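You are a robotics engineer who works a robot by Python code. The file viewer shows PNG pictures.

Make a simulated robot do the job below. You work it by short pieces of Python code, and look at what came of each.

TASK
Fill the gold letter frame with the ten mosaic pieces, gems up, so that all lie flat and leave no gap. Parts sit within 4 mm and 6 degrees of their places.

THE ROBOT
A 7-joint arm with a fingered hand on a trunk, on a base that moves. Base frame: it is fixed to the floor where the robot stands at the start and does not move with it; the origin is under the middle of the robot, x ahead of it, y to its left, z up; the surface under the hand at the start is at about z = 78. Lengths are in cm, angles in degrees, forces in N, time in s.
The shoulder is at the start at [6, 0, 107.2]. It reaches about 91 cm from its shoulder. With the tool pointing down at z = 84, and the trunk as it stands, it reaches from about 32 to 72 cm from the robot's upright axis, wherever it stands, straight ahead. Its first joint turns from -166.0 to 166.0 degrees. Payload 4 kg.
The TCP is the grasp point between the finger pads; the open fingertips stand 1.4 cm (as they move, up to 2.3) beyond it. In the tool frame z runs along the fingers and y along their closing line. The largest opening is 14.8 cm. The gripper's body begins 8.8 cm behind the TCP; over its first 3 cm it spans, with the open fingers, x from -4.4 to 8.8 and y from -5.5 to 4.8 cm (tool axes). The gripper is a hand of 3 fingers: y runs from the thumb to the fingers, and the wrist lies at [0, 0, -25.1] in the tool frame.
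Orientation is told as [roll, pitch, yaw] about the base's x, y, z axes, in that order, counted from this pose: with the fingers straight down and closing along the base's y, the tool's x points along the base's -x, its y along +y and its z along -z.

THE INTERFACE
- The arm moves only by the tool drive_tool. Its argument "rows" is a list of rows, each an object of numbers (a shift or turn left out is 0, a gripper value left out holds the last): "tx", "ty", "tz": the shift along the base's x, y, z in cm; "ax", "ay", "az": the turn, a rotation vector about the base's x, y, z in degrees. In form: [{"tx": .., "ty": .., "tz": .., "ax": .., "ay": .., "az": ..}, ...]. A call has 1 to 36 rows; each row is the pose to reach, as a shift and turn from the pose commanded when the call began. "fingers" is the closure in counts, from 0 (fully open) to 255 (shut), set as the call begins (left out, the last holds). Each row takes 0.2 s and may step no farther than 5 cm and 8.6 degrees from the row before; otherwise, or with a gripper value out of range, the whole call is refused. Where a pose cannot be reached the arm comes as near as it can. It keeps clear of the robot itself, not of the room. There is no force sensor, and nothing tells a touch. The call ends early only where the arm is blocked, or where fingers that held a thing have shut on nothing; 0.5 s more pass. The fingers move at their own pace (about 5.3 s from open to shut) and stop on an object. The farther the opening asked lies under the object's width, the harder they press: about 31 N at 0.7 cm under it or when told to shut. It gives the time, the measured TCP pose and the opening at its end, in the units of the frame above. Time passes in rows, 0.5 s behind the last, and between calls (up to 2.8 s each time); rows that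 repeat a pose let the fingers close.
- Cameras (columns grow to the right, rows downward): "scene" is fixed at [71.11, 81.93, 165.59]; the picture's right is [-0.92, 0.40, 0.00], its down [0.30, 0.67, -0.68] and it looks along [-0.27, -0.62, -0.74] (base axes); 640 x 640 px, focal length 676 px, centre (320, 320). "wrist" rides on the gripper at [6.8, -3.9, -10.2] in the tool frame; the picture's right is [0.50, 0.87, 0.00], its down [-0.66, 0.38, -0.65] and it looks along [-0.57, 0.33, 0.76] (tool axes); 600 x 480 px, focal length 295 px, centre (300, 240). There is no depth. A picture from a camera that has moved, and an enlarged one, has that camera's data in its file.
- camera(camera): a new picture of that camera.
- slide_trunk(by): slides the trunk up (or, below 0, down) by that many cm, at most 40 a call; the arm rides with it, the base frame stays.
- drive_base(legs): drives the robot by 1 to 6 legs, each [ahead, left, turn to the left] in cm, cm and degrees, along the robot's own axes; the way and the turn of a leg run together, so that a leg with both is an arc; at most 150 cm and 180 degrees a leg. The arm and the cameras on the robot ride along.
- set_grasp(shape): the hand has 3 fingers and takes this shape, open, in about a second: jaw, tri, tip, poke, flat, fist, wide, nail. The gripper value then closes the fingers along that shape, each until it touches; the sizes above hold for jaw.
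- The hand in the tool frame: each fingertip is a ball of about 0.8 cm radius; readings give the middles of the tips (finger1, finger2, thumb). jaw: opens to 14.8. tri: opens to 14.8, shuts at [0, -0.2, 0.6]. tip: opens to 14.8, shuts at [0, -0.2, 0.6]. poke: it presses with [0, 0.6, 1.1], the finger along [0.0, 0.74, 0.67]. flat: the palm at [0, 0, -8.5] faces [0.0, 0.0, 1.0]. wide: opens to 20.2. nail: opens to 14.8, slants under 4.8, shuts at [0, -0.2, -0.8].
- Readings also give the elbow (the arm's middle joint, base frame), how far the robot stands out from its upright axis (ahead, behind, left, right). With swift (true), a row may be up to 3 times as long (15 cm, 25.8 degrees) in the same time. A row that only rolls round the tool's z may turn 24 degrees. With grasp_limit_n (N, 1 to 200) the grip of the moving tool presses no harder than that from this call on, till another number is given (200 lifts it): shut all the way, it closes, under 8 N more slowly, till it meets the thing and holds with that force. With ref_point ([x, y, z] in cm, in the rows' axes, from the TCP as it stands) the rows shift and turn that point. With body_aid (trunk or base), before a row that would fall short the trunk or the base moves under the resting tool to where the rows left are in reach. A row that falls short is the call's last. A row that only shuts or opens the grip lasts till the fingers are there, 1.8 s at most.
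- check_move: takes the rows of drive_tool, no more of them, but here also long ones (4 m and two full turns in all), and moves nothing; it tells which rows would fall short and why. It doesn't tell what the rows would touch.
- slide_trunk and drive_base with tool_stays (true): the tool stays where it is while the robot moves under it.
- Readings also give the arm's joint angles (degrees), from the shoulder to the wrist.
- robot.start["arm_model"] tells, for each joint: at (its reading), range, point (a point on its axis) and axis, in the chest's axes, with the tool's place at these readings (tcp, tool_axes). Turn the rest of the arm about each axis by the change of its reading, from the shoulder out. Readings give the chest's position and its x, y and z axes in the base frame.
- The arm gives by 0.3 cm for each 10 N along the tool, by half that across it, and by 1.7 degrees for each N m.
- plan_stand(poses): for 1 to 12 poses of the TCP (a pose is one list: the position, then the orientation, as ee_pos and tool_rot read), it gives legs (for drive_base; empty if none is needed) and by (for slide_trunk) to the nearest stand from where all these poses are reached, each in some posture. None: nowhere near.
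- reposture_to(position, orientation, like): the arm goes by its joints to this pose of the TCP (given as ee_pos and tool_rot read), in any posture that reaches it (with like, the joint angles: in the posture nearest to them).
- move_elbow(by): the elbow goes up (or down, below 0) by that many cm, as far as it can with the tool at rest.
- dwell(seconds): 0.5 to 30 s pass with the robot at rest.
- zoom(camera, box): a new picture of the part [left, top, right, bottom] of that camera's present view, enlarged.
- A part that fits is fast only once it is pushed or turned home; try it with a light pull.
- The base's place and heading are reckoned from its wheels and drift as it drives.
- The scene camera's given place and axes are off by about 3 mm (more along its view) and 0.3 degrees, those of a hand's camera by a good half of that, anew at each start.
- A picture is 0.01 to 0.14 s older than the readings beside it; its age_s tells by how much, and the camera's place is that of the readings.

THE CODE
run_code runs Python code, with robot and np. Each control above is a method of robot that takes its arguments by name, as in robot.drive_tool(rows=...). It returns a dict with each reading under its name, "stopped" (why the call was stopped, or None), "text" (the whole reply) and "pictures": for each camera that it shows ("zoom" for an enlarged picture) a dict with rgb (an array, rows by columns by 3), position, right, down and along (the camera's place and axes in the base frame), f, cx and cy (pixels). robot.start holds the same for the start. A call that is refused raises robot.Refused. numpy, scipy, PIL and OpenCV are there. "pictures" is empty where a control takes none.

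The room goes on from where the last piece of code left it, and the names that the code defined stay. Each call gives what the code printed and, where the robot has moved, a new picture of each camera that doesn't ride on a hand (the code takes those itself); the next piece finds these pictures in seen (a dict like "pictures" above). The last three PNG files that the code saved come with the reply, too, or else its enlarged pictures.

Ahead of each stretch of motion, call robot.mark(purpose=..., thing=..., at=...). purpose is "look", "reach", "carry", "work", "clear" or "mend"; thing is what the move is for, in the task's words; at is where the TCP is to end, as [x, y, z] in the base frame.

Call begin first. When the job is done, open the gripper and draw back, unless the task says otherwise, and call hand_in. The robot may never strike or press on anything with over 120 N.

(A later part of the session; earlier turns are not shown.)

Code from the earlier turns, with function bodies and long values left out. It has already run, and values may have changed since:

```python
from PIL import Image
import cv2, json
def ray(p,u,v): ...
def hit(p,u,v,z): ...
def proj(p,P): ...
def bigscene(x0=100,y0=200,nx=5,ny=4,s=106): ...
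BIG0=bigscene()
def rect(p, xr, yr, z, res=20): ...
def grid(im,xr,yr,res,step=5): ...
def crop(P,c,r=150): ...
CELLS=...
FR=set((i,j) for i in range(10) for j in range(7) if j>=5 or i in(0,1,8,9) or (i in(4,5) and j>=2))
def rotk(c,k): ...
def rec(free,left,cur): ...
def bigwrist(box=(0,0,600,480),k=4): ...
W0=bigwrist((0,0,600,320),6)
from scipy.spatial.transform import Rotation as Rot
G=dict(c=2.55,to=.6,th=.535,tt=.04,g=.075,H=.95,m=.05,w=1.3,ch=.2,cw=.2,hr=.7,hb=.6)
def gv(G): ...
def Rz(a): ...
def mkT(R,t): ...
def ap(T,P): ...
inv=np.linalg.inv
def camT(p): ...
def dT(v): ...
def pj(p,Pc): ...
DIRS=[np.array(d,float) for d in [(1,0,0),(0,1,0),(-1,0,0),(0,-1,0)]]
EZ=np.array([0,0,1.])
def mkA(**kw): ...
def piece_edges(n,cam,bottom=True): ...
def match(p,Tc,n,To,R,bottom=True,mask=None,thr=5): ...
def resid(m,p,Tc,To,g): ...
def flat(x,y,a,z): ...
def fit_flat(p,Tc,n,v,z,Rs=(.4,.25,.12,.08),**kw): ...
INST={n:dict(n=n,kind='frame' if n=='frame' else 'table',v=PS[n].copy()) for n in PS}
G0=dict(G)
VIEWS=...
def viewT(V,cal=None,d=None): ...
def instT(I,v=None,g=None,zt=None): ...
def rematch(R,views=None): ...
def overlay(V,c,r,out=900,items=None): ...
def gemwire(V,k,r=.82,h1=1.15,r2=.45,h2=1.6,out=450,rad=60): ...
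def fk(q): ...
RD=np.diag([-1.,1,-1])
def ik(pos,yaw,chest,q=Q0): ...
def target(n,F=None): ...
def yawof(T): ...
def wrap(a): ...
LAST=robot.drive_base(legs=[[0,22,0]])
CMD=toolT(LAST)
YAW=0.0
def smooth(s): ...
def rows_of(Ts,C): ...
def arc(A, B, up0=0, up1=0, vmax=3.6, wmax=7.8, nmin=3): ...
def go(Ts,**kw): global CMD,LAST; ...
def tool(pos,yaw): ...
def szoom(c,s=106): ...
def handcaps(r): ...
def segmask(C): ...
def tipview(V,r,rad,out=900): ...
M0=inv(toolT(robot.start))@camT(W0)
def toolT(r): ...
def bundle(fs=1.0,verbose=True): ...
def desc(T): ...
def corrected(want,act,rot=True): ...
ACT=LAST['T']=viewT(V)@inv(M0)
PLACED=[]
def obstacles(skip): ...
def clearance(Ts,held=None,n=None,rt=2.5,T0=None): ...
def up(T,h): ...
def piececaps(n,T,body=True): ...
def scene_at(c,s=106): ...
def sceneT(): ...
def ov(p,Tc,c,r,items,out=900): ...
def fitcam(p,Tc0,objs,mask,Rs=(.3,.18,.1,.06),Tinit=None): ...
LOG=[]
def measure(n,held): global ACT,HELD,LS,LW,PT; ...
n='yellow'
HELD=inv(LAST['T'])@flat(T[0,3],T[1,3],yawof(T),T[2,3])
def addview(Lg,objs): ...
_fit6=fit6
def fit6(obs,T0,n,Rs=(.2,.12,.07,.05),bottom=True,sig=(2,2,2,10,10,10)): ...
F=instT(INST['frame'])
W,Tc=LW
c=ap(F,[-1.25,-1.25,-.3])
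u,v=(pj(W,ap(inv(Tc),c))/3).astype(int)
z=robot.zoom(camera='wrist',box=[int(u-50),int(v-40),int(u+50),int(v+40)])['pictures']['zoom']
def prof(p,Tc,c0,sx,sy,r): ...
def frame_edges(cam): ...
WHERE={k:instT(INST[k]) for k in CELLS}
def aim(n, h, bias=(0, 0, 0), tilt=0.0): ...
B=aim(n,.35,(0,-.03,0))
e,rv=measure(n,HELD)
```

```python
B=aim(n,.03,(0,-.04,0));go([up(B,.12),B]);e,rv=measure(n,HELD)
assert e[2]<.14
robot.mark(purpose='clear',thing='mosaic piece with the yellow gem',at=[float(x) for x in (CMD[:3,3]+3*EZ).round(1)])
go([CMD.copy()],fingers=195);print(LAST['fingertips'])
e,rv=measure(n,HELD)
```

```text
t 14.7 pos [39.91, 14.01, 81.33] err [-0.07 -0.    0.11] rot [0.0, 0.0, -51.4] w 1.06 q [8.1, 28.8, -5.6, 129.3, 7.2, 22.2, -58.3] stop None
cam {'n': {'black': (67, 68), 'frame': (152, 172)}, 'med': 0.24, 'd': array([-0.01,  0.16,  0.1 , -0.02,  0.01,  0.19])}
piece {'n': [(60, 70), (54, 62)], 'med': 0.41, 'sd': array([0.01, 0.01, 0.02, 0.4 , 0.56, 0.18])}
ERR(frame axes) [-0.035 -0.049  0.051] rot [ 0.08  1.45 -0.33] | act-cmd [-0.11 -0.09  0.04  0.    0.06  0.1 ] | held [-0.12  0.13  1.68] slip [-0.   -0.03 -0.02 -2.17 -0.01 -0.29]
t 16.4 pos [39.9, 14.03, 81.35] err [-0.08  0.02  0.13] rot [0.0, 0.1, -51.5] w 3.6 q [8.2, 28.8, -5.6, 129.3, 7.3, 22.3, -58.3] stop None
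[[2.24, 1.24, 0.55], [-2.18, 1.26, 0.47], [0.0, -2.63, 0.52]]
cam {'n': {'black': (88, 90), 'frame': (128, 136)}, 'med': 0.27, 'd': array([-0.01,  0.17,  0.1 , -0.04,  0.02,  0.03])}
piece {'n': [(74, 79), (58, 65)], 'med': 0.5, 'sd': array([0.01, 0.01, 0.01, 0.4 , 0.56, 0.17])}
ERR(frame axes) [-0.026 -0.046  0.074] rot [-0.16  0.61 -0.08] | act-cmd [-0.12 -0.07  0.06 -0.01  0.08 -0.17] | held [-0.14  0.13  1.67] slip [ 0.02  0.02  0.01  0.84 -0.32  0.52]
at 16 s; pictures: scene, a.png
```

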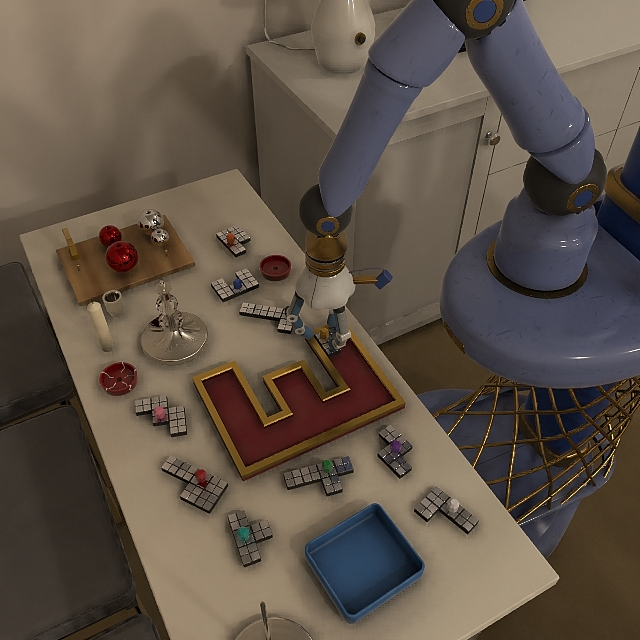

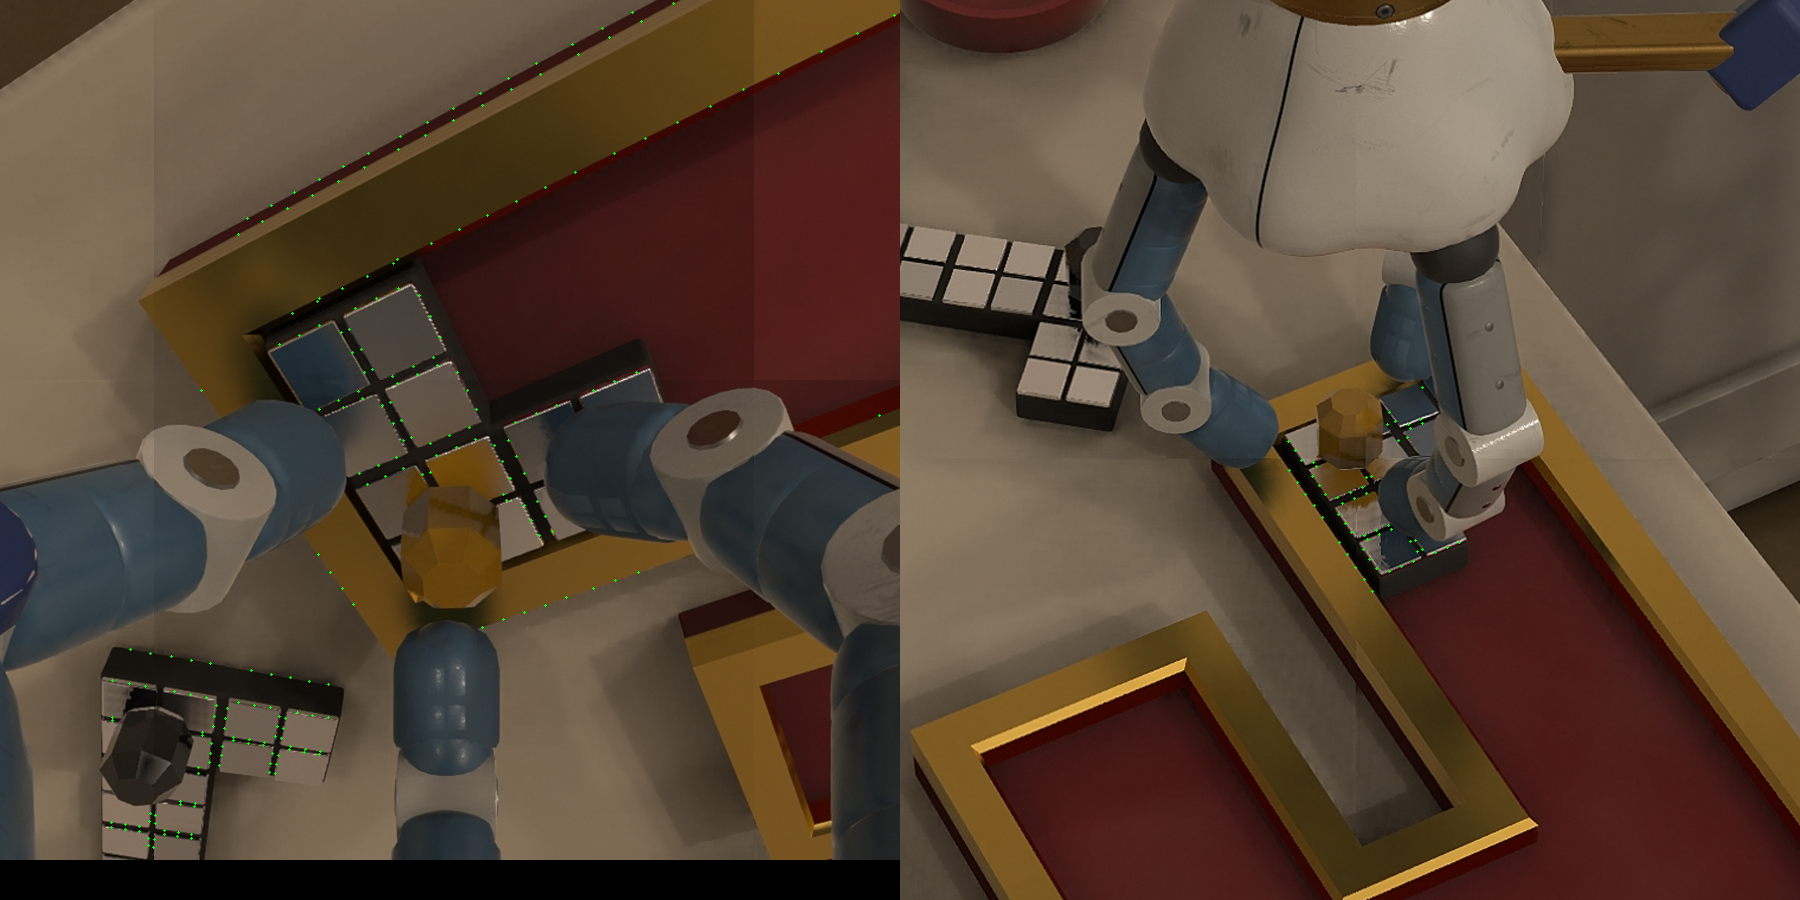

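```python
SEAT=.07
def settle(n):
    WHERE[n]=flat(PT[0,3],PT[1,3],yawof(PT),target(n)[2,3]+SEAT)
    if n not in PLACED: PLACED.append(n)
settle('yellow')
def tyaw(T): return yawof(T[:3,:3]@RD)
def hop(A,B,s0,s1,u0,u1,dyaw=None,vmax=3.8,wmax=8.0,v0=.7,v1=.45,acc=1.0):
    p0=A[:3,3]+s0*EZ;p3=B[:3,3]+s1*EZ;p1=p0+u0*EZ;p2=p3+u1*EZ
    u=np.linspace(0,1,400)[:,None];Pm=(1-u)**3*p0+3*u*(1-u)**2*p1+3*u*u*(1-u)*p2+u**3*p3
    Sm=np.r_[0,np.cumsum(np.linalg.norm(np.diff(Pm,axis=0),axis=1))];fr=Sm/Sm[-1]
    P=np.vstack([np.linspace(A[:3,3],p0,40)[:-1],Pm,np.linspace(p3,B[:3,3],40)[1:]]);fr=np.r_[np.zeros(39),fr,np.ones(39)]
    if dyaw is None: dyaw=wrap(tyaw(B)-tyaw(A))
    rest=Rot.from_matrix(B[:3,:3]@(Rz(dyaw)@A[:3,:3]).T).as_rotvec()
    ds=np.linalg.norm(np.diff(P,axis=0),axis=1);S=np.cumsum(ds)
    v=np.minimum(vmax,np.minimum(np.sqrt(v0**2+1.6*acc*S),np.sqrt(v1**2*.3+1.0*acc*(S[-1]-S))))
    t=np.r_[0,np.cumsum(np.maximum(ds/v,np.abs(dyaw)*np.diff(fr)/wmax)+1e-9)];N=int(np.ceil(t[-1]));Ts=[]
    for a in np.arange(1,N+1)/N*t[-1]:
        f=np.interp(a,t,fr);Ts.append(mkT(Rot.from_rotvec(rest*f).as_matrix()@Rz(dyaw*f)@A[:3,:3],[np.interp(a,t,P[:,i]) for i in range(3)]))
    return Ts
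GRIP=np.array([-.1,.12,1.72])
def grasp_pose(T,yaw): R=Rz(yaw)@RD;return mkT(R,T[:3,3]-R@GRIP)
def options(n):
    A=WHERE[n];E=target(n);d=wrap(yawof(E)-yawof(A));base=(yawof(A)+7.5)%15
    a0=np.degrees(np.arctan2(A[1,3]-22,A[0,3]-6));a1=np.degrees(np.arctan2(E[1,3]-22,E[0,3]-6))
    for y in base+15*np.arange(-18,8):
        j=(-90+a0-y,-90+a1-y-d)
        if max(map(abs,j))>158: continue
        To=up(E,1.5);r=dict(T=grasp_pose(To,y+d),fingertips=[[1.2,.7,.6],[-1.2,.7,.6],[0,-1.3,.6]]);mk=segmask(handcaps(r)+[(ap(r['T'],[4,-2.3,-14]),ap(r['T'],[7.3,-4.2,-11]),1.8)]);mk0=segmask(handcaps(r));cnt=[]
        for Tc,m_ in((r['T']@M0,mk0),(sceneT(),mk)):
            P=ap(To,np.array([e[0] for e in piece_edges(n,ap(inv(To),Tc[:3,3]))])@gv(G));ok=m_(P,Tc[:3,3])&(np.linalg.norm(P-To[:3,3],axis=1)>1.5)
            if m_ is mk0: q=ap(inv(Tc),P);ok&=(q[:,1]/q[:,2]>-.8)&(q[:,1]/q[:,2]<.27)
            cnt.append(int(ok.sum()))
        print('  pick %.1f place %.0f j7'%(y,y+d),np.round(j),cnt)
for k in ['purple','pink','white']: print(k);options(k)
OFF=np.array([-.05,-.08,.02])
def name(n): return 'mosaic piece with the %s gem'%n
def reach(n,yaw,u=4,off=None,dry=False):
    global YAW
    yaw=(lambda b:b+15*round((yaw-b)/15))(yawof(WHERE[n])+7.5)
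    Gp=grasp_pose(WHERE[n],yaw);B=up(Gp,.3);B[:3,3]-=OFF if off is None else off
    cur=YAW+wrap(tyaw(CMD)-YAW)
    Ts=hop(CMD,B,1.8,1.6,u,u,dyaw=yaw-cur);c=clearance(Ts);print(len(Ts),'rows, clearance',c,'yaw',cur,yaw)
    r=robot.check_move(rows=rows_of(Ts,CMD))['text'];print(r.split('\n')[0])
    if dry: return
    assert c[0]>.35 and r.startswith('every row')
    robot.mark(purpose='reach',thing=name(n),at=[float(x) for x in Gp[:3,3].round(1)])
    go(Ts,fingers=195);YAW=yaw
    look_pick(n)
def look_pick(n):
    global ACT
    W=bigwrist((0,0,600,320),3);r=dict(LAST);r['T']=camT(W)@inv(M0)
    objs=dict(WHERE);objs['frame']=instT(INST['frame'])
    Tc,ms,info=fitcam(W,camT(W),objs,segmask(handcaps(r)));print('cam',info)
    ACT=Tc@inv(M0);print('gem in tool',(inv(ACT)@WHERE[n])[:3,3].round(2),'act-cmd',(desc(ACT)-desc(CMD)).round(2))
    Image.fromarray(ov(W,Tc,ap(ACT,[.9,-.5,1.7]),450,ms,700)).save('b.png')
YAW=tyaw(CMD)
reach('purple',-8)
```

```text
purple
  pick -218.1 place -229 j7 [153. 133.] [40, 78]
  pick -203.1 place -214 j7 [138. 118.] [44, 66]
  pick -188.1 place -199 j7 [123. 103.] [63, 74]
  pick -173.1 place -184 j7 [108.  88.] [80, 86]
  pick -158.1 place -169 j7 [93. 73.] [78, 87]
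  pick -143.1 place -154 j7 [78. 58.] [63, 73]
  pick -128.1 place -139 j7 [63. 43.] [51, 75]
  pick -113.1 place -124 j7 [48. 28.] [54, 74]
  pick -98.1 place -109 j7 [33. 13.] [60, 69]
  pick -83.1 place -94 j7 [18. -2.] [61, 69]
  pick -68.1 place -79 j7 [  3. -17.] [46, 78]
  pick -53.1 place -64 j7 [-12. -32.] [44, 88]
  pick -38.1 place -49 j7 [-27. -47.] [40, 87]
  pick -23.1 place -34 j7 [-42. -62.] [44, 85]
  pick -8.1 place -19 j7 [-57. -77.] [63, 82]
  pick 6.9 place -4 j7 [-72. -92.] [80, 75]
  pick 21.9 place 11 j7 [ -87. -107.] [78, 77]
  pick 36.9 place 26 j7 [-102. -122.] [63, 72]
  pick 51.9 place 41 j7 [-117. -137.] [51, 78]
  pick 66.9 place 56 j7 [-132. -152.] [54, 84]
pink
  pick -169.6 place -244 j7 [ 76. 157.] [42, 131]
  pick -154.6 place -229 j7 [ 61. 142.] [58, 136]
  pick -139.6 place -214 j7 [ 46. 127.] [68, 113]
  pick -124.6 place -199 j7 [ 31. 112.] [82, 106]
  pick -109.6 place -184 j7 [16. 97.] [94, 97]
  pick -94.6 place -169 j7 [ 1. 82.] [84, 100]
  pick -79.6 place -154 j7 [-14.  67.] [85, 107]
  pick -64.6 place -139 j7 [-29.  52.] [104, 96]
  pick -49.6 place -124 j7 [-44.  37.] [112, 129]
  pick -34.6 place -109 j7 [-59.  22.] [103, 134]
  pick -19.6 place -94 j7 [-74.   7.] [100, 106]
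  pick -4.6 place -79 j7 [-89.  -8.] [82, 101]
  pick 10.4 place -64 j7 [-104.  -23.] [83, 103]
  pick 25.4 place -49 j7 [-119.  -38.] [100, 106]
  pick 40.4 place -34 j7 [-134.  -53.] [105, 110]
  pick 55.4 place -19 j7 [-149.  -68.] [114, 123]
white
  pick -121.4 place -229 j7 [ 73. 151.] [58, 61]
  pick -106.4 place -214 j7 [ 58. 136.] [58, 56]
  pick -91.4 place -199 j7 [ 43. 121.] [64, 65]
  pick -76.4 place -184 j7 [ 28. 106.] [75, 58]
  pick -61.4 place -169 j7 [13. 91.] [65, 51]
  pick -46.4 place -154 j7 [-2. 76.] [42, 47]
  pick -31.4 place -139 j7 [-17.  61.] [45, 39]
  pick -16.4 place -124 j7 [-32.  46.] [47, 60]
  pick -1.4 place -109 j7 [-47.  31.] [32, 59]
  pick 13.6 place -94 j7 [-62.  16.] [26, 60]
  pick 28.6 place -79 j7 [-77.   1.] [37, 64]
  pick 43.6 place -64 j7 [-92. -14.] [72, 62]
  pick 58.6 place -49 j7 [-107.  -29.] [94, 63]
  pick 73.6 place -34 j7 [-122.  -44.] [85, 65]
  pick 88.6 place -19 j7 [-137.  -59.] [85, 71]
  pick 103.6 place -4 j7 [-152.  -74.] [95, 66]
13 rows, clearance (np.float64(0.6), 'yellow', 'hand', array([40. , 14. , 81.5])) yaw -51.30218531262491 -8.066347529898287
every row is in reach
t 19.2 pos [39.29, 37.45, 80.72] err [ 0.11  0.02 -0.08] rot [-0.2, 0.2, -8.2] w 3.61 q [-20.3, 31.3, 5.4, 125.4, -7.1, 23.8, -50.5] stop None
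cam {'n': {'green': (71, 73), 'purple': (106, 107), 'white': (51, 51), 'frame': (82, 88)}, 'med': 0.46, 'd': array([-0.09,  0.11, -0.02,  0.02,  0.02,  0.07])}
gem in tool [-0.01  0.14  1.97] act-cmd [ 0.05 -0.11 -0.03 -0.17  0.19  0.05]
at 19 s; pictures: scene, b.png
```

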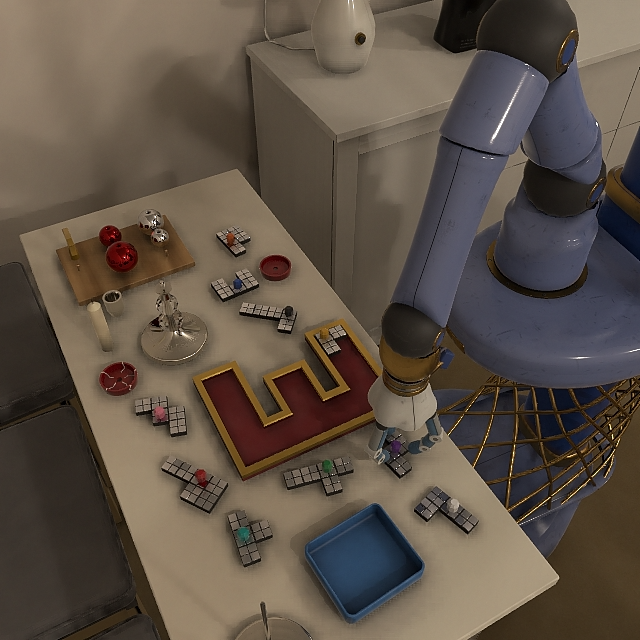

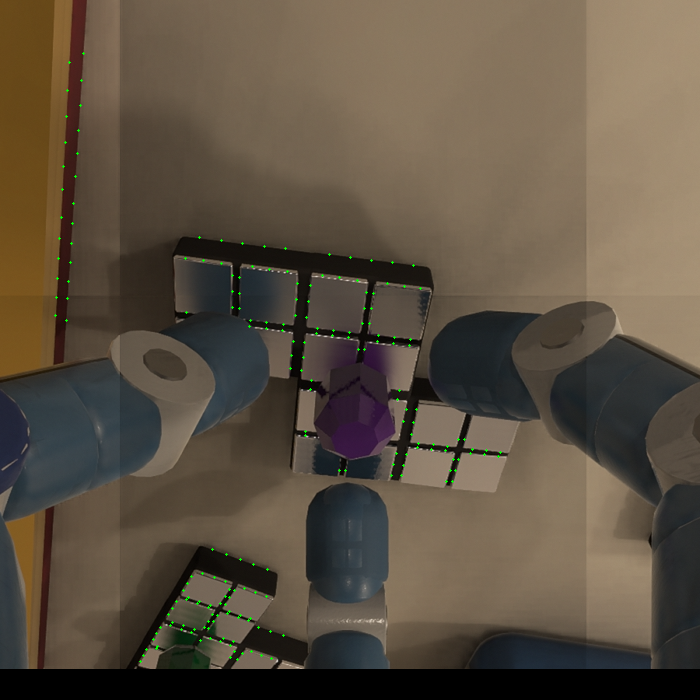

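```python
def grip(n,force=14):
    global HELD,ACT
    d=ACT[:3,3]-CMD[:3,3]
    B=corrected(grasp_pose(WHERE[n],tyaw(ACT)),ACT,False);assert np.linalg.norm(B[:3,3]-CMD[:3,3])<.7
    go([B]*4,fingers=255,grasp_limit_n=force);print(LAST['fingertips'])
    W=bigwrist((0,0,600,320),3);r=dict(LAST);r['T']=mkT(ACT[:3,:3],B[:3,3]+d);Tc=r['T']@M0
    T,ms,info=fit6([(W,Tc,segmask(handcaps(r)))],WHERE[n],n,Rs=(.3,.2,.12,.07,.05),sig=(2,2,.3,.5,.5,10));print('grip',info,(desc(T)-desc(WHERE[n])).round(2))
    HELD=inv(r['T'])@flat(T[0,3],T[1,3],yawof(T),T[2,3]);print('held',HELD[:3,3].round(2))
    Image.fromarray(ov(W,Tc,ap(ACT,[.9,-.5,1.7]),450,[(m,T) for m,_,_ in ms],700)).save('b.png')
    assert np.linalg.norm(HELD[:3,3]-GRIP)<.4 and info['med']<1 and min(np.hypot(*t[:2]) for t in LAST['fingertips'])>.95
OFFP=np.array([-.11,-.07,0.])
def carry(n,u=4,h=1.6,s0=1.8,s1=1.0):
    global YAW
    B=up(target(n),h)@inv(HELD);B=tool(B[:3,3]-OFFP,tyaw(B))
    Ts=hop(CMD,B,s0,s1,u,u);c=clearance(Ts,HELD,n,1.5);print(len(Ts),'rows, clearance',c)
    r=robot.check_move(rows=rows_of(Ts,CMD))['text'];assert c[0]>.25 and r.startswith('every row'),r
    robot.mark(purpose='carry',thing=name(n),at=[float(x) for x in (B[:3,3]-h*EZ).round(1)])
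    YAW+=wrap(tyaw(B)-tyaw(CMD));go(Ts)
    return measure(n,HELD)
n='purple';grip(n);e,rv=carry(n)
```

```text
t 20.5 pos [39.06, 37.49, 80.58] err [-0.02  0.04  0.02] rot [-0.1, 0.1, -8.2] w 1.14 q [-20.5, 31.5, 5.3, 125.7, -7.2, 23.2, -50.3] stop None
[[1.34, 0.76, 0.6], [-1.29, 0.75, 0.64], [0.03, -1.46, 0.65]]
grip {'n': [(78, 78)], 'med': 0.59, 'sd': array([0.02, 0.01, 0.05, 0.42, 0.65, 0.25])} [-0.15 -0.07  0.07 -1.38 -1.85 -0.32]
held [0.03 0.03 1.66]
12 rows, clearance (np.float64(0.97), 'yellow', 'piece', array([38.6, 18.9, 83.2]))
t 23.2 pos [38.69, 18.87, 82.81] err [ 0.04 -0.04  0.02] rot [-0.2, 0.2, -18.3] w 1.41 q [5.9, 24.2, 0.8, 133.2, -1.2, 22.8, -75.8] stop None
cam {'n': {'black': (113, 120), 'yellow': (38, 38), 'frame': (193, 208)}, 'med': 0.36, 'd': array([-0.07,  0.09,  0.03, -0.02,  0.06,  0.02])}
piece {'n': [(56, 76), (67, 91)], 'med': 0.45, 'sd': array([0.01, 0.  , 0.01, 0.32, 0.51, 0.12])}
ERR(frame axes) [ 0.096 -0.066  1.653] rot [0.25 0.78 0.23] | act-cmd [-0.05 -0.13  0.   -0.16  0.19  0.2 ] | held [-0.01  0.04  1.6 ] slip [ 0.04 -0.01  0.06  0.3   0.77  0.03]
at 23 s; pictures: scene, b.png, a.png
```

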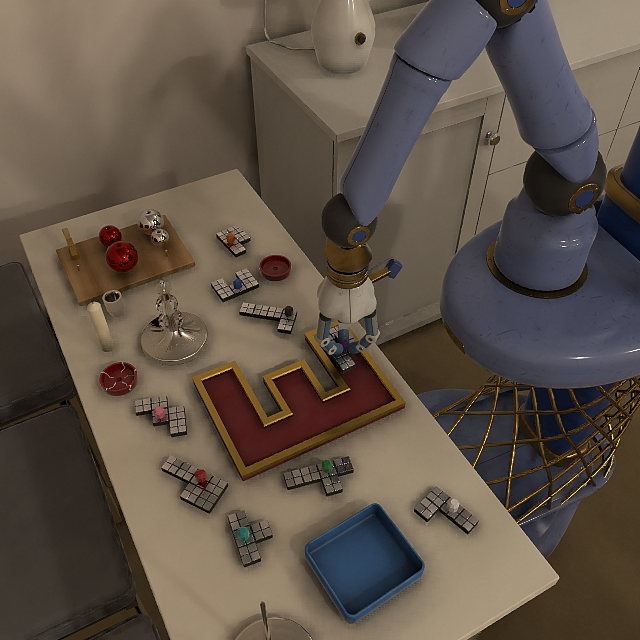

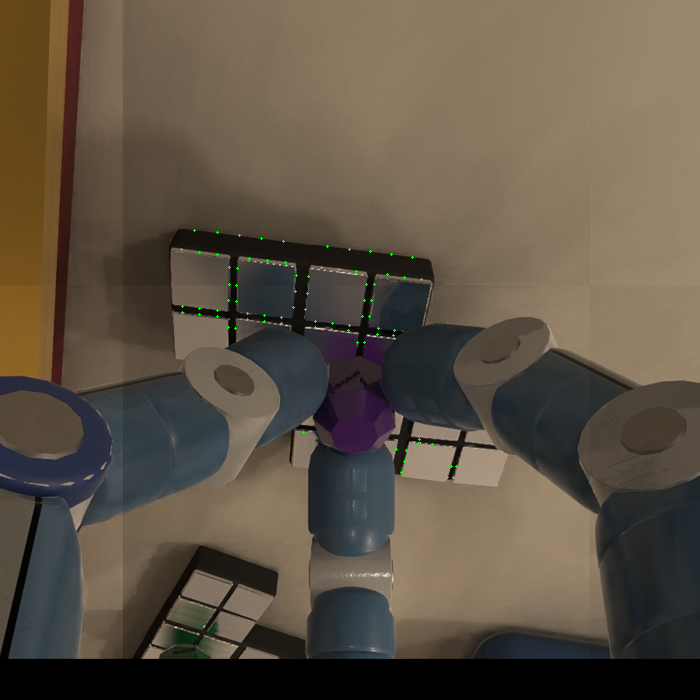

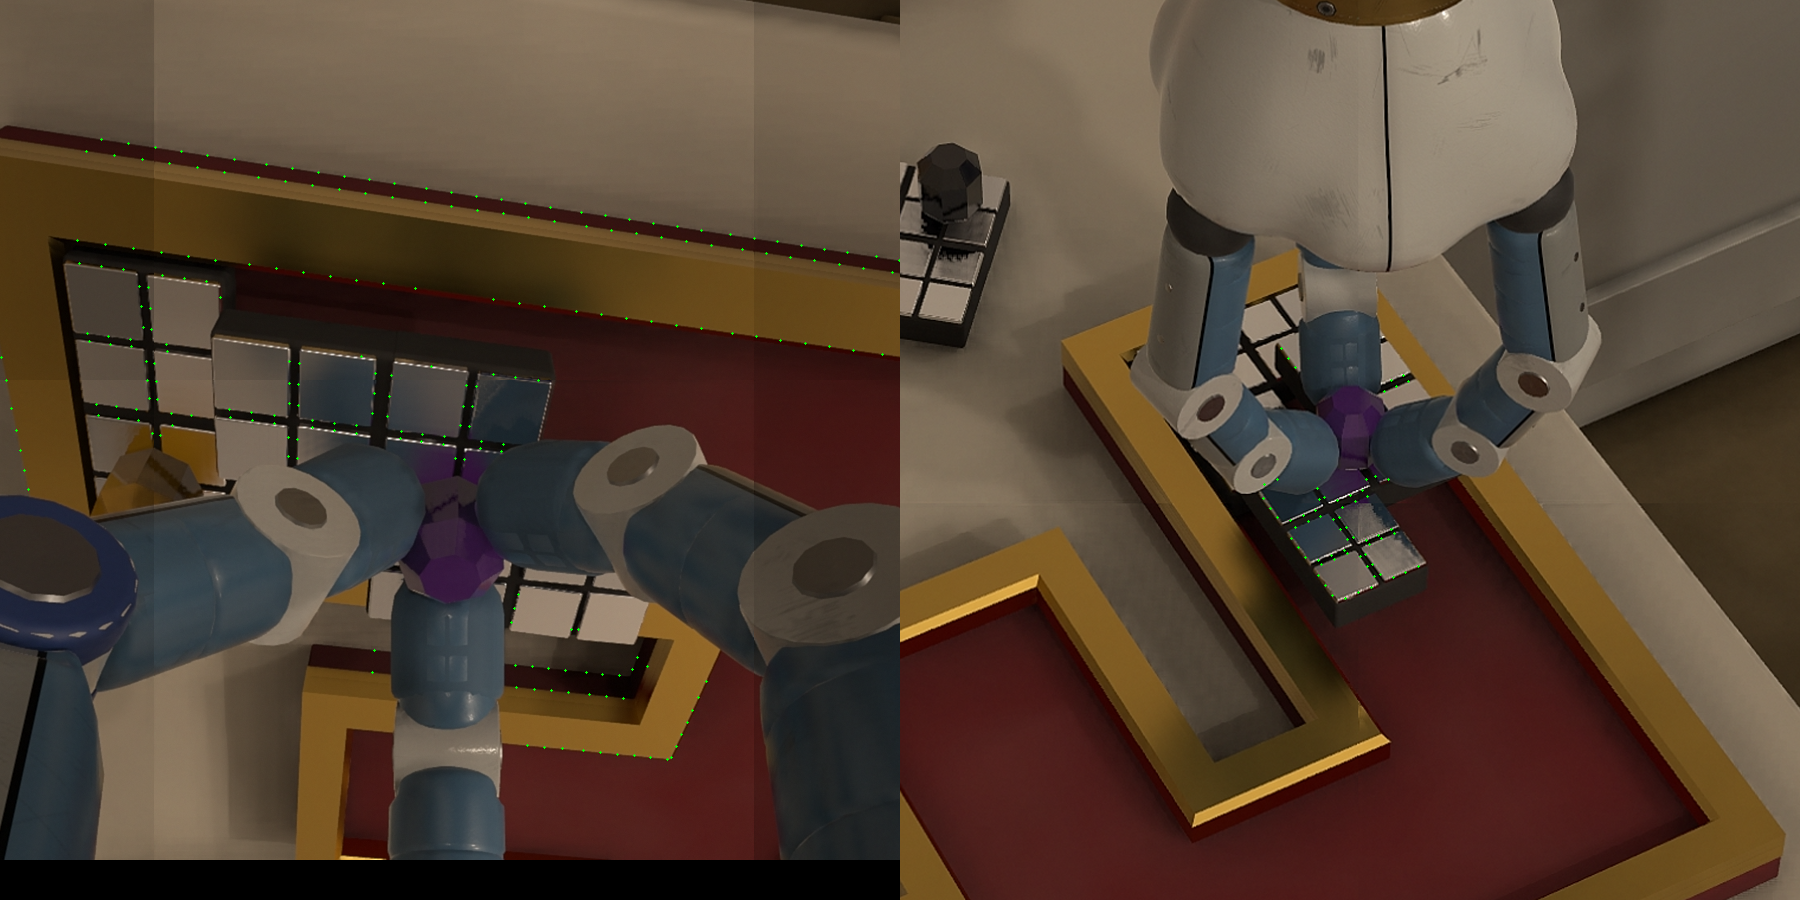

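```python
GRIP=np.array([-.05,.08,1.76])
def lower(n,bias=(0,0,0),tilt=0.,h=.06):
    h0=PT[2,3]-target(n)[2,3];B=aim(n,h,bias,tilt)
    hs=[x for x in(1.4,1.15,.9,.6,.3) if h+.1<x<h0-.1]+[h]
    go([up(B,x-h) for x in hs]);return measure(n,HELD)
def release(n):
    robot.mark(purpose='clear',thing=name(n),at=[float(x) for x in CMD[:3,3].round(1)])
    go([CMD.copy()],fingers=195);r=measure(n,HELD);settle(n);return r
e,rv=lower(n,(0,-.05,0))
assert e[2]<.16 and np.abs(rv).max()<2
release(n)
```

```text
t 24.7 pos [38.55, 18.96, 81.07] err [-0.    0.04 -0.13] rot [-0.3, 0.2, -18.7] w 1.41 q [5.8, 26.9, 0.6, 133.4, -1.3, 19.9, -75.3] stop None
cam {'n': {'black': (114, 123), 'yellow': (46, 46), 'frame': (211, 226)}, 'med': 0.32, 'd': array([-0.13, -0.03,  0.07, -0.04,  0.02,  0.15])}
piece {'n': [(63, 76), (76, 91)], 'med': 0.28, 'sd': array([0.01, 0.  , 0.01, 0.33, 0.44, 0.12])}
ERR(frame axes) [-0.04  -0.068  0.066] rot [ 0.28  0.39 -0.11] | act-cmd [-0.08 -0.15  0.   -0.18  0.16 -0.08] | held [-0.    0.04  1.59] slip [-0.    0.    0.    0.03 -0.37  0.17]
t 26.2 pos [38.55, 18.96, 81.04] err [-0.    0.04 -0.16] rot [-0.4, 0.2, -18.7] w 3.77 q [5.6, 27.0, 0.5, 133.4, -1.3, 19.9, -75.2] stop None
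cam {'n': {'black': (78, 99), 'yellow': (39, 39), 'frame': (218, 236)}, 'med': 0.29, 'd': array([-0.13, -0.03,  0.1 , -0.06,  0.02,  0.15])}
piece {'n': [(76, 88), (77, 92)], 'med': 0.4, 'sd': array([0.  , 0.  , 0.01, 0.27, 0.4 , 0.1 ])}
ERR(frame axes) [-0.042 -0.064  0.066] rot [ 0.18  0.3  -0.13] | act-cmd [-0.08 -0.15 -0.01 -0.26  0.17 -0.06] | held [0.   0.04 1.58] slip [-0.    0.01  0.01 -0.04 -0.12 -0.03]
at 26 s; pictures: scene, a.png
```

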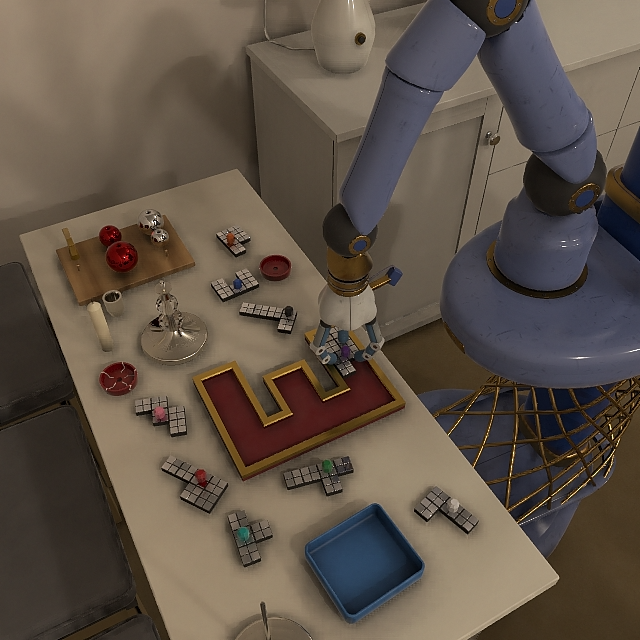

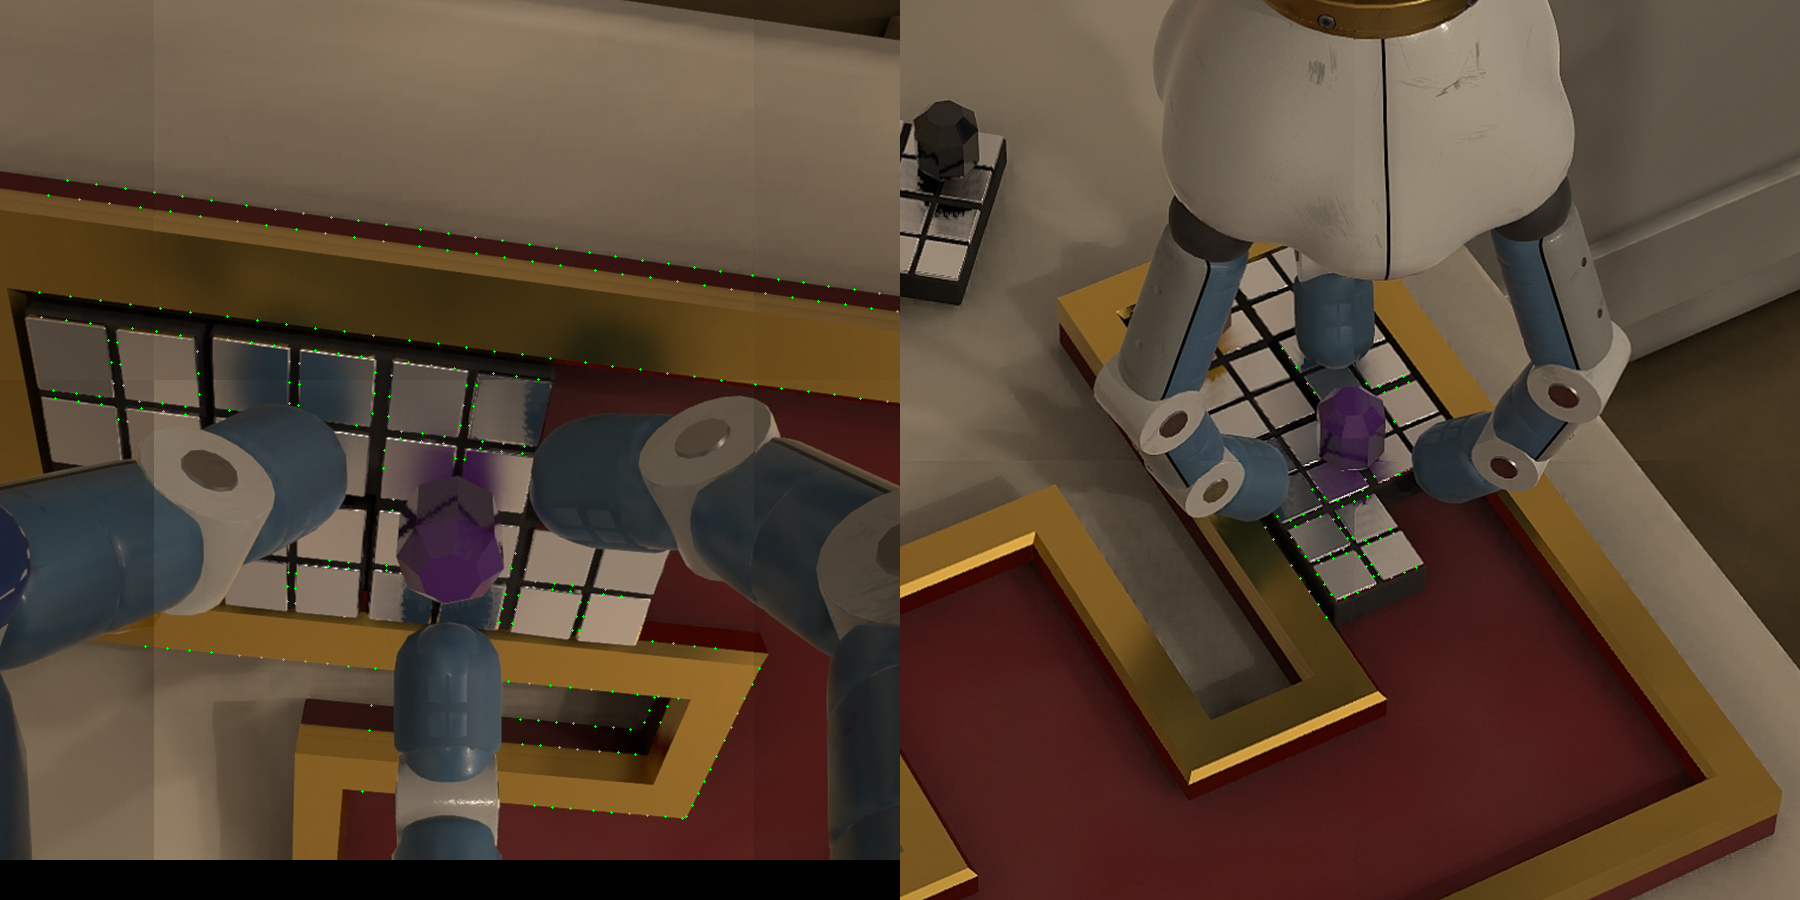

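```python
for k in ['red','green','blue','orange','black','teal']: print(k);options(k)
reach('pink',-35,dry=True)
```

```text
red
  pick -238.5 place -94 j7 [156.  -1.] [107, 130]
  pick -223.5 place -79 j7 [141. -16.] [126, 108]
  pick -208.5 place -64 j7 [126. -31.] [137, 109]
  pick -193.5 place -49 j7 [111. -46.] [148, 101]
  pick -178.5 place -34 j7 [ 96. -61.] [123, 101]
  pick -163.5 place -19 j7 [ 81. -76.] [107, 118]
  pick -148.5 place -4 j7 [ 66. -91.] [107, 124]
  pick -133.5 place 11 j7 [  51. -106.] [121, 125]
  pick -118.5 place 26 j7 [  36. -121.] [155, 127]
  pick -103.5 place 41 j7 [  21. -136.] [154, 110]
  pick -88.5 place 56 j7 [   6. -151.] [104, 112]
green
  pick -164.8 place -244 j7 [ 93. 157.] [121, 75]
  pick -149.8 place -229 j7 [ 78. 142.] [107, 54]
  pick -134.8 place -214 j7 [ 63. 127.] [79, 54]
  pick -119.8 place -199 j7 [ 48. 112.] [59, 65]
  pick -104.8 place -184 j7 [33. 97.] [65, 74]
  pick -89.8 place -169 j7 [18. 82.] [89, 104]
  pick -74.8 place -154 j7 [ 3. 67.] [123, 67]
  pick -59.8 place -139 j7 [-12.  52.] [112, 59]
  pick -44.8 place -124 j7 [-27.  37.] [56, 72]
  pick -29.8 place -109 j7 [-42.  22.] [47, 53]
  pick -14.8 place -94 j7 [-57.   7.] [86, 56]
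  pick 0.2 place -79 j7 [-72.  -8.] [99, 64]
  pick 15.2 place -64 j7 [-87. -23.] [66, 74]
  pick 30.2 place -49 j7 [-102.  -38.] [40, 100]
  pick 45.2 place -34 j7 [-117.  -53.] [30, 110]
  pick 60.2 place -19 j7 [-132.  -68.] [50, 98]
  pick 75.2 place -4 j7 [-147.  -83.] [82, 77]
blue
  pick -224.8 place -229 j7 [104. 148.] [98, 39]
  pick -209.8 place -214 j7 [ 89. 133.] [103, 64]
  pick -194.8 place -199 j7 [ 74. 118.] [109, 98]
  pick -179.8 place -184 j7 [ 59. 103.] [113, 90]
  pick -164.8 place -169 j7 [44. 88.] [78, 48]
  pick -149.8 place -154 j7 [29. 73.] [43, 12]
  pick -134.8 place -139 j7 [14. 58.] [48, 27]
  pick -119.8 place -124 j7 [-1. 43.] [52, 18]
  pick -104.8 place -109 j7 [-16.  28.] [54, 30]
  pick -89.8 place -94 j7 [-31.  13.] [52, 68]
  pick -74.8 place -79 j7 [-46.  -2.] [46, 102]
  pick -59.8 place -64 j7 [-61. -17.] [83, 90]
  pick -44.8 place -49 j7 [-76. -32.] [114, 59]
  pick -29.8 place -34 j7 [-91. -47.] [108, 48]
  pick -14.8 place -19 j7 [-106.  -62.] [102, 55]
  pick 0.2 place -4 j7 [-121.  -77.] [95, 47]
  pick 15.2 place 11 j7 [-136.  -92.] [91, 48]
  pick 30.2 place 26 j7 [-151. -107.] [83, 74]
orange
  pick -235.8 place -244 j7 [102. 154.] [52, 89]
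  pick -220.8 place -229 j7 [ 87. 139.] [42, 94]
  pick -205.8 place -214 j7 [ 72. 124.] [42, 86]
  pick -190.8 place -199 j7 [ 57. 109.] [49, 62]
  pick -175.8 place -184 j7 [42. 94.] [63, 61]
  pick -160.8 place -169 j7 [27. 79.] [57, 65]
  pick -145.8 place -154 j7 [12. 64.] [71, 60]
  pick -130.8 place -139 j7 [-3. 49.] [77, 57]
  pick -115.8 place -124 j7 [-18.  34.] [66, 55]
  pick -100.8 place -109 j7 [-33.  19.] [68, 89]
  pick -85.8 place -94 j7 [-48.   4.] [76, 80]
  pick -70.8 place -79 j7 [-63. -11.] [85, 64]
  pick -55.8 place -64 j7 [-78. -26.] [90, 58]
  pick -40.8 place -49 j7 [-93. -41.] [105, 65]
  pick -25.8 place -34 j7 [-108.  -56.] [99, 78]
  pick -10.8 place -19 j7 [-123.  -71.] [102, 89]
  pick 4.2 place -4 j7 [-138.  -86.] [107, 87]
  pick 19.2 place 11 j7 [-153. -101.] [106, 91]
black
  pick -88.4 place -229 j7 [-25. 148.] [117, 80]
  pick -73.4 place -214 j7 [-40. 133.] [30, 106]
  pick -58.4 place -199 j7 [-55. 118.] [20, 118]
  pick -43.4 place -184 j7 [-70. 103.] [89, 119]
  pick -28.4 place -169 j7 [-85.  88.] [107, 105]
  pick -13.4 place -154 j7 [-100.   73.] [54, 65]
  pick 1.6 place -139 j7 [-115.   58.] [19, 48]
  pick 16.6 place -124 j7 [-130.   43.] [22, 43]
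  pick 31.6 place -109 j7 [-145.   28.] [82, 28]
teal
  pick -219.9 place -124 j7 [148.  41.] [25, 30]
  pick -204.9 place -109 j7 [133.  26.] [25, 37]
  pick -189.9 place -94 j7 [118.  11.] [39, 56]
  pick -174.9 place -79 j7 [103.  -4.] [49, 72]
  pick -159.9 place -64 j7 [ 88. -19.] [64, 57]
  pick -144.9 place -49 j7 [ 73. -34.] [56, 63]
  pick -129.9 place -34 j7 [ 58. -49.] [44, 65]
  pick -114.9 place -19 j7 [ 43. -64.] [51, 60]
  pick -99.9 place -4 j7 [ 28. -79.] [75, 39]
  pick -84.9 place 11 j7 [ 13. -94.] [83, 40]
  pick -69.9 place 26 j7 [  -2. -109.] [74, 56]
  pick -54.9 place 41 j7 [ -17. -124.] [64, 72]
  pick -39.9 place 56 j7 [ -32. -139.] [55, 62]
  pick -24.9 place 71 j7 [ -47. -154.] [54, 62]
15 rows, clearance (np.float64(0.57), 'purple', 'hand', array([38.6, 18.9, 82. ])) yaw -18.67865897303856 -34.550391135036854
every row is in reach
at 26 s; pictures: scene
```

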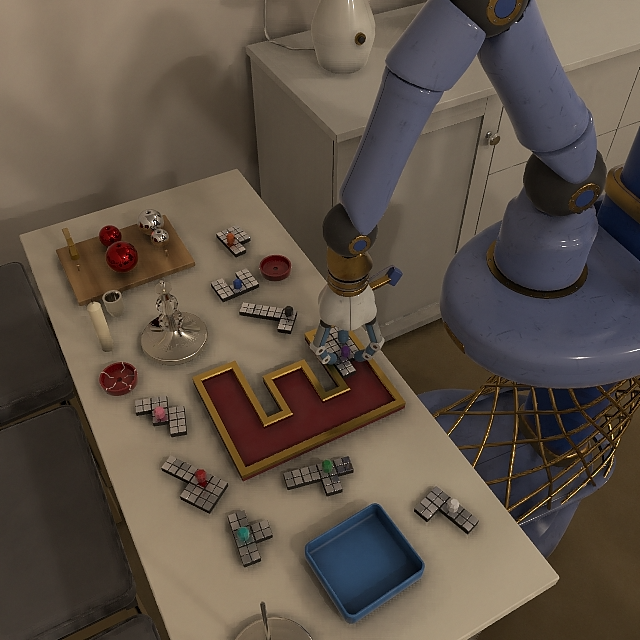

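```python
n='pink';reach(n,-35,off=np.array([0,-.1,-.08]))
```

```text
15 rows, clearance (np.float64(0.57), 'purple', 'hand', array([38.6, 18.9, 82. ])) yaw -18.67865897303856 -34.550391135036854
every row is in reach
t 29.6 pos [69.24, 17.6, 80.96] err [ 0.14 -0.03  0.02] rot [-0.2, 0.2, -34.3] w 3.54 q [3.4, 68.0, -1.1, 47.1, 1.0, 65.2, -60.0] stop None
cam {'n': {'pink': (147, 147), 'red': (87, 89)}, 'med': 0.63, 'd': array([-0.07, -0.1 ,  0.2 ,  0.07,  0.2 ,  0.06])}
gem in tool [-0.03  0.23  2.07] act-cmd [-0.05 -0.24 -0.07 -0.27  0.42  0.35]
at 30 s; pictures: scene, b.png
```

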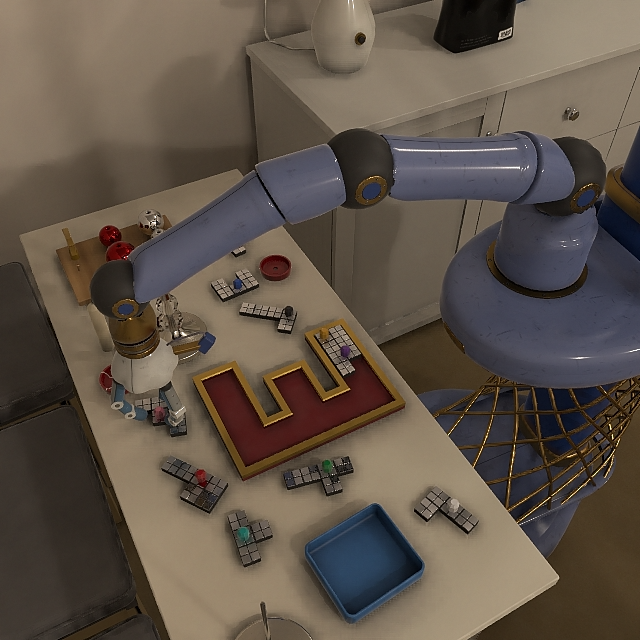

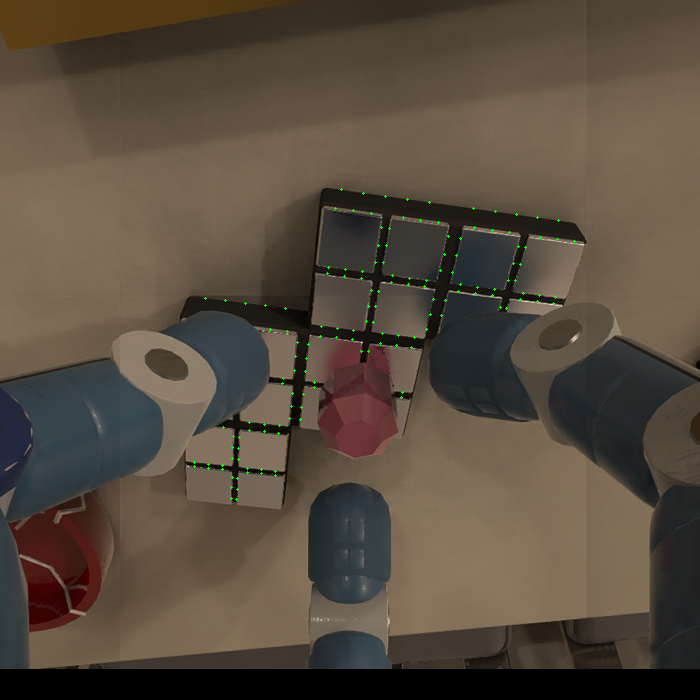

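```python
OFFP=np.array([-.08,-.11,0.])
grip(n);e,rv=carry(n)
```

```text
t 30.9 pos [69.22, 17.74, 80.64] err [ 0.08 -0.02  0.01] rot [-0.2, 0.2, -34.3] w 1.04 q [3.3, 68.4, -1.1, 46.8, 1.0, 65.1, -59.8] stop None
[[1.26, 0.65, 0.58], [-1.16, 0.66, 0.7], [0.01, -1.43, 0.55]]
grip {'n': [(111, 113)], 'med': 0.56, 'sd': array([0.01, 0.01, 0.03, 0.37, 0.39, 0.14])} [-0.1  -0.04  0.    0.92 -0.5   0.42]
held [0.   0.   1.76]
15 rows, clearance (np.float64(0.58), 'purple', 'piece', array([39.6, 24. , 84. ]))
t 34.3 pos [39.48, 24.11, 82.84] err [-0.03  0.07 -0.06] rot [-0.1, -0.1, -109.0] w 1.22 q [-19.1, 25.8, -17.2, 131.7, 17.8, 24.6, 6.2] stop None
cam {'n': {'purple': (34, 34), 'yellow': (41, 47), 'frame': (186, 221)}, 'med': 0.4, 'd': array([ 0.07,  0.06, -0.05,  0.06,  0.  ,  0.  ])}
piece {'n': [(93, 112), (119, 139)], 'med': 0.44, 'sd': array([0.01, 0.01, 0.01, 0.26, 0.28, 0.1 ])}
ERR(frame axes) [ 0.072 -0.041  1.626] rot [-0.38 -0.52 -0.74] | act-cmd [-0.01 -0.08 -0.08 -0.06 -0.04 -0.09] | held [-0.04  0.03  1.66] slip [ 0.05  0.    0.1   0.47  0.08 -0.64]
at 34 s; pictures: scene, b.png, a.png
```

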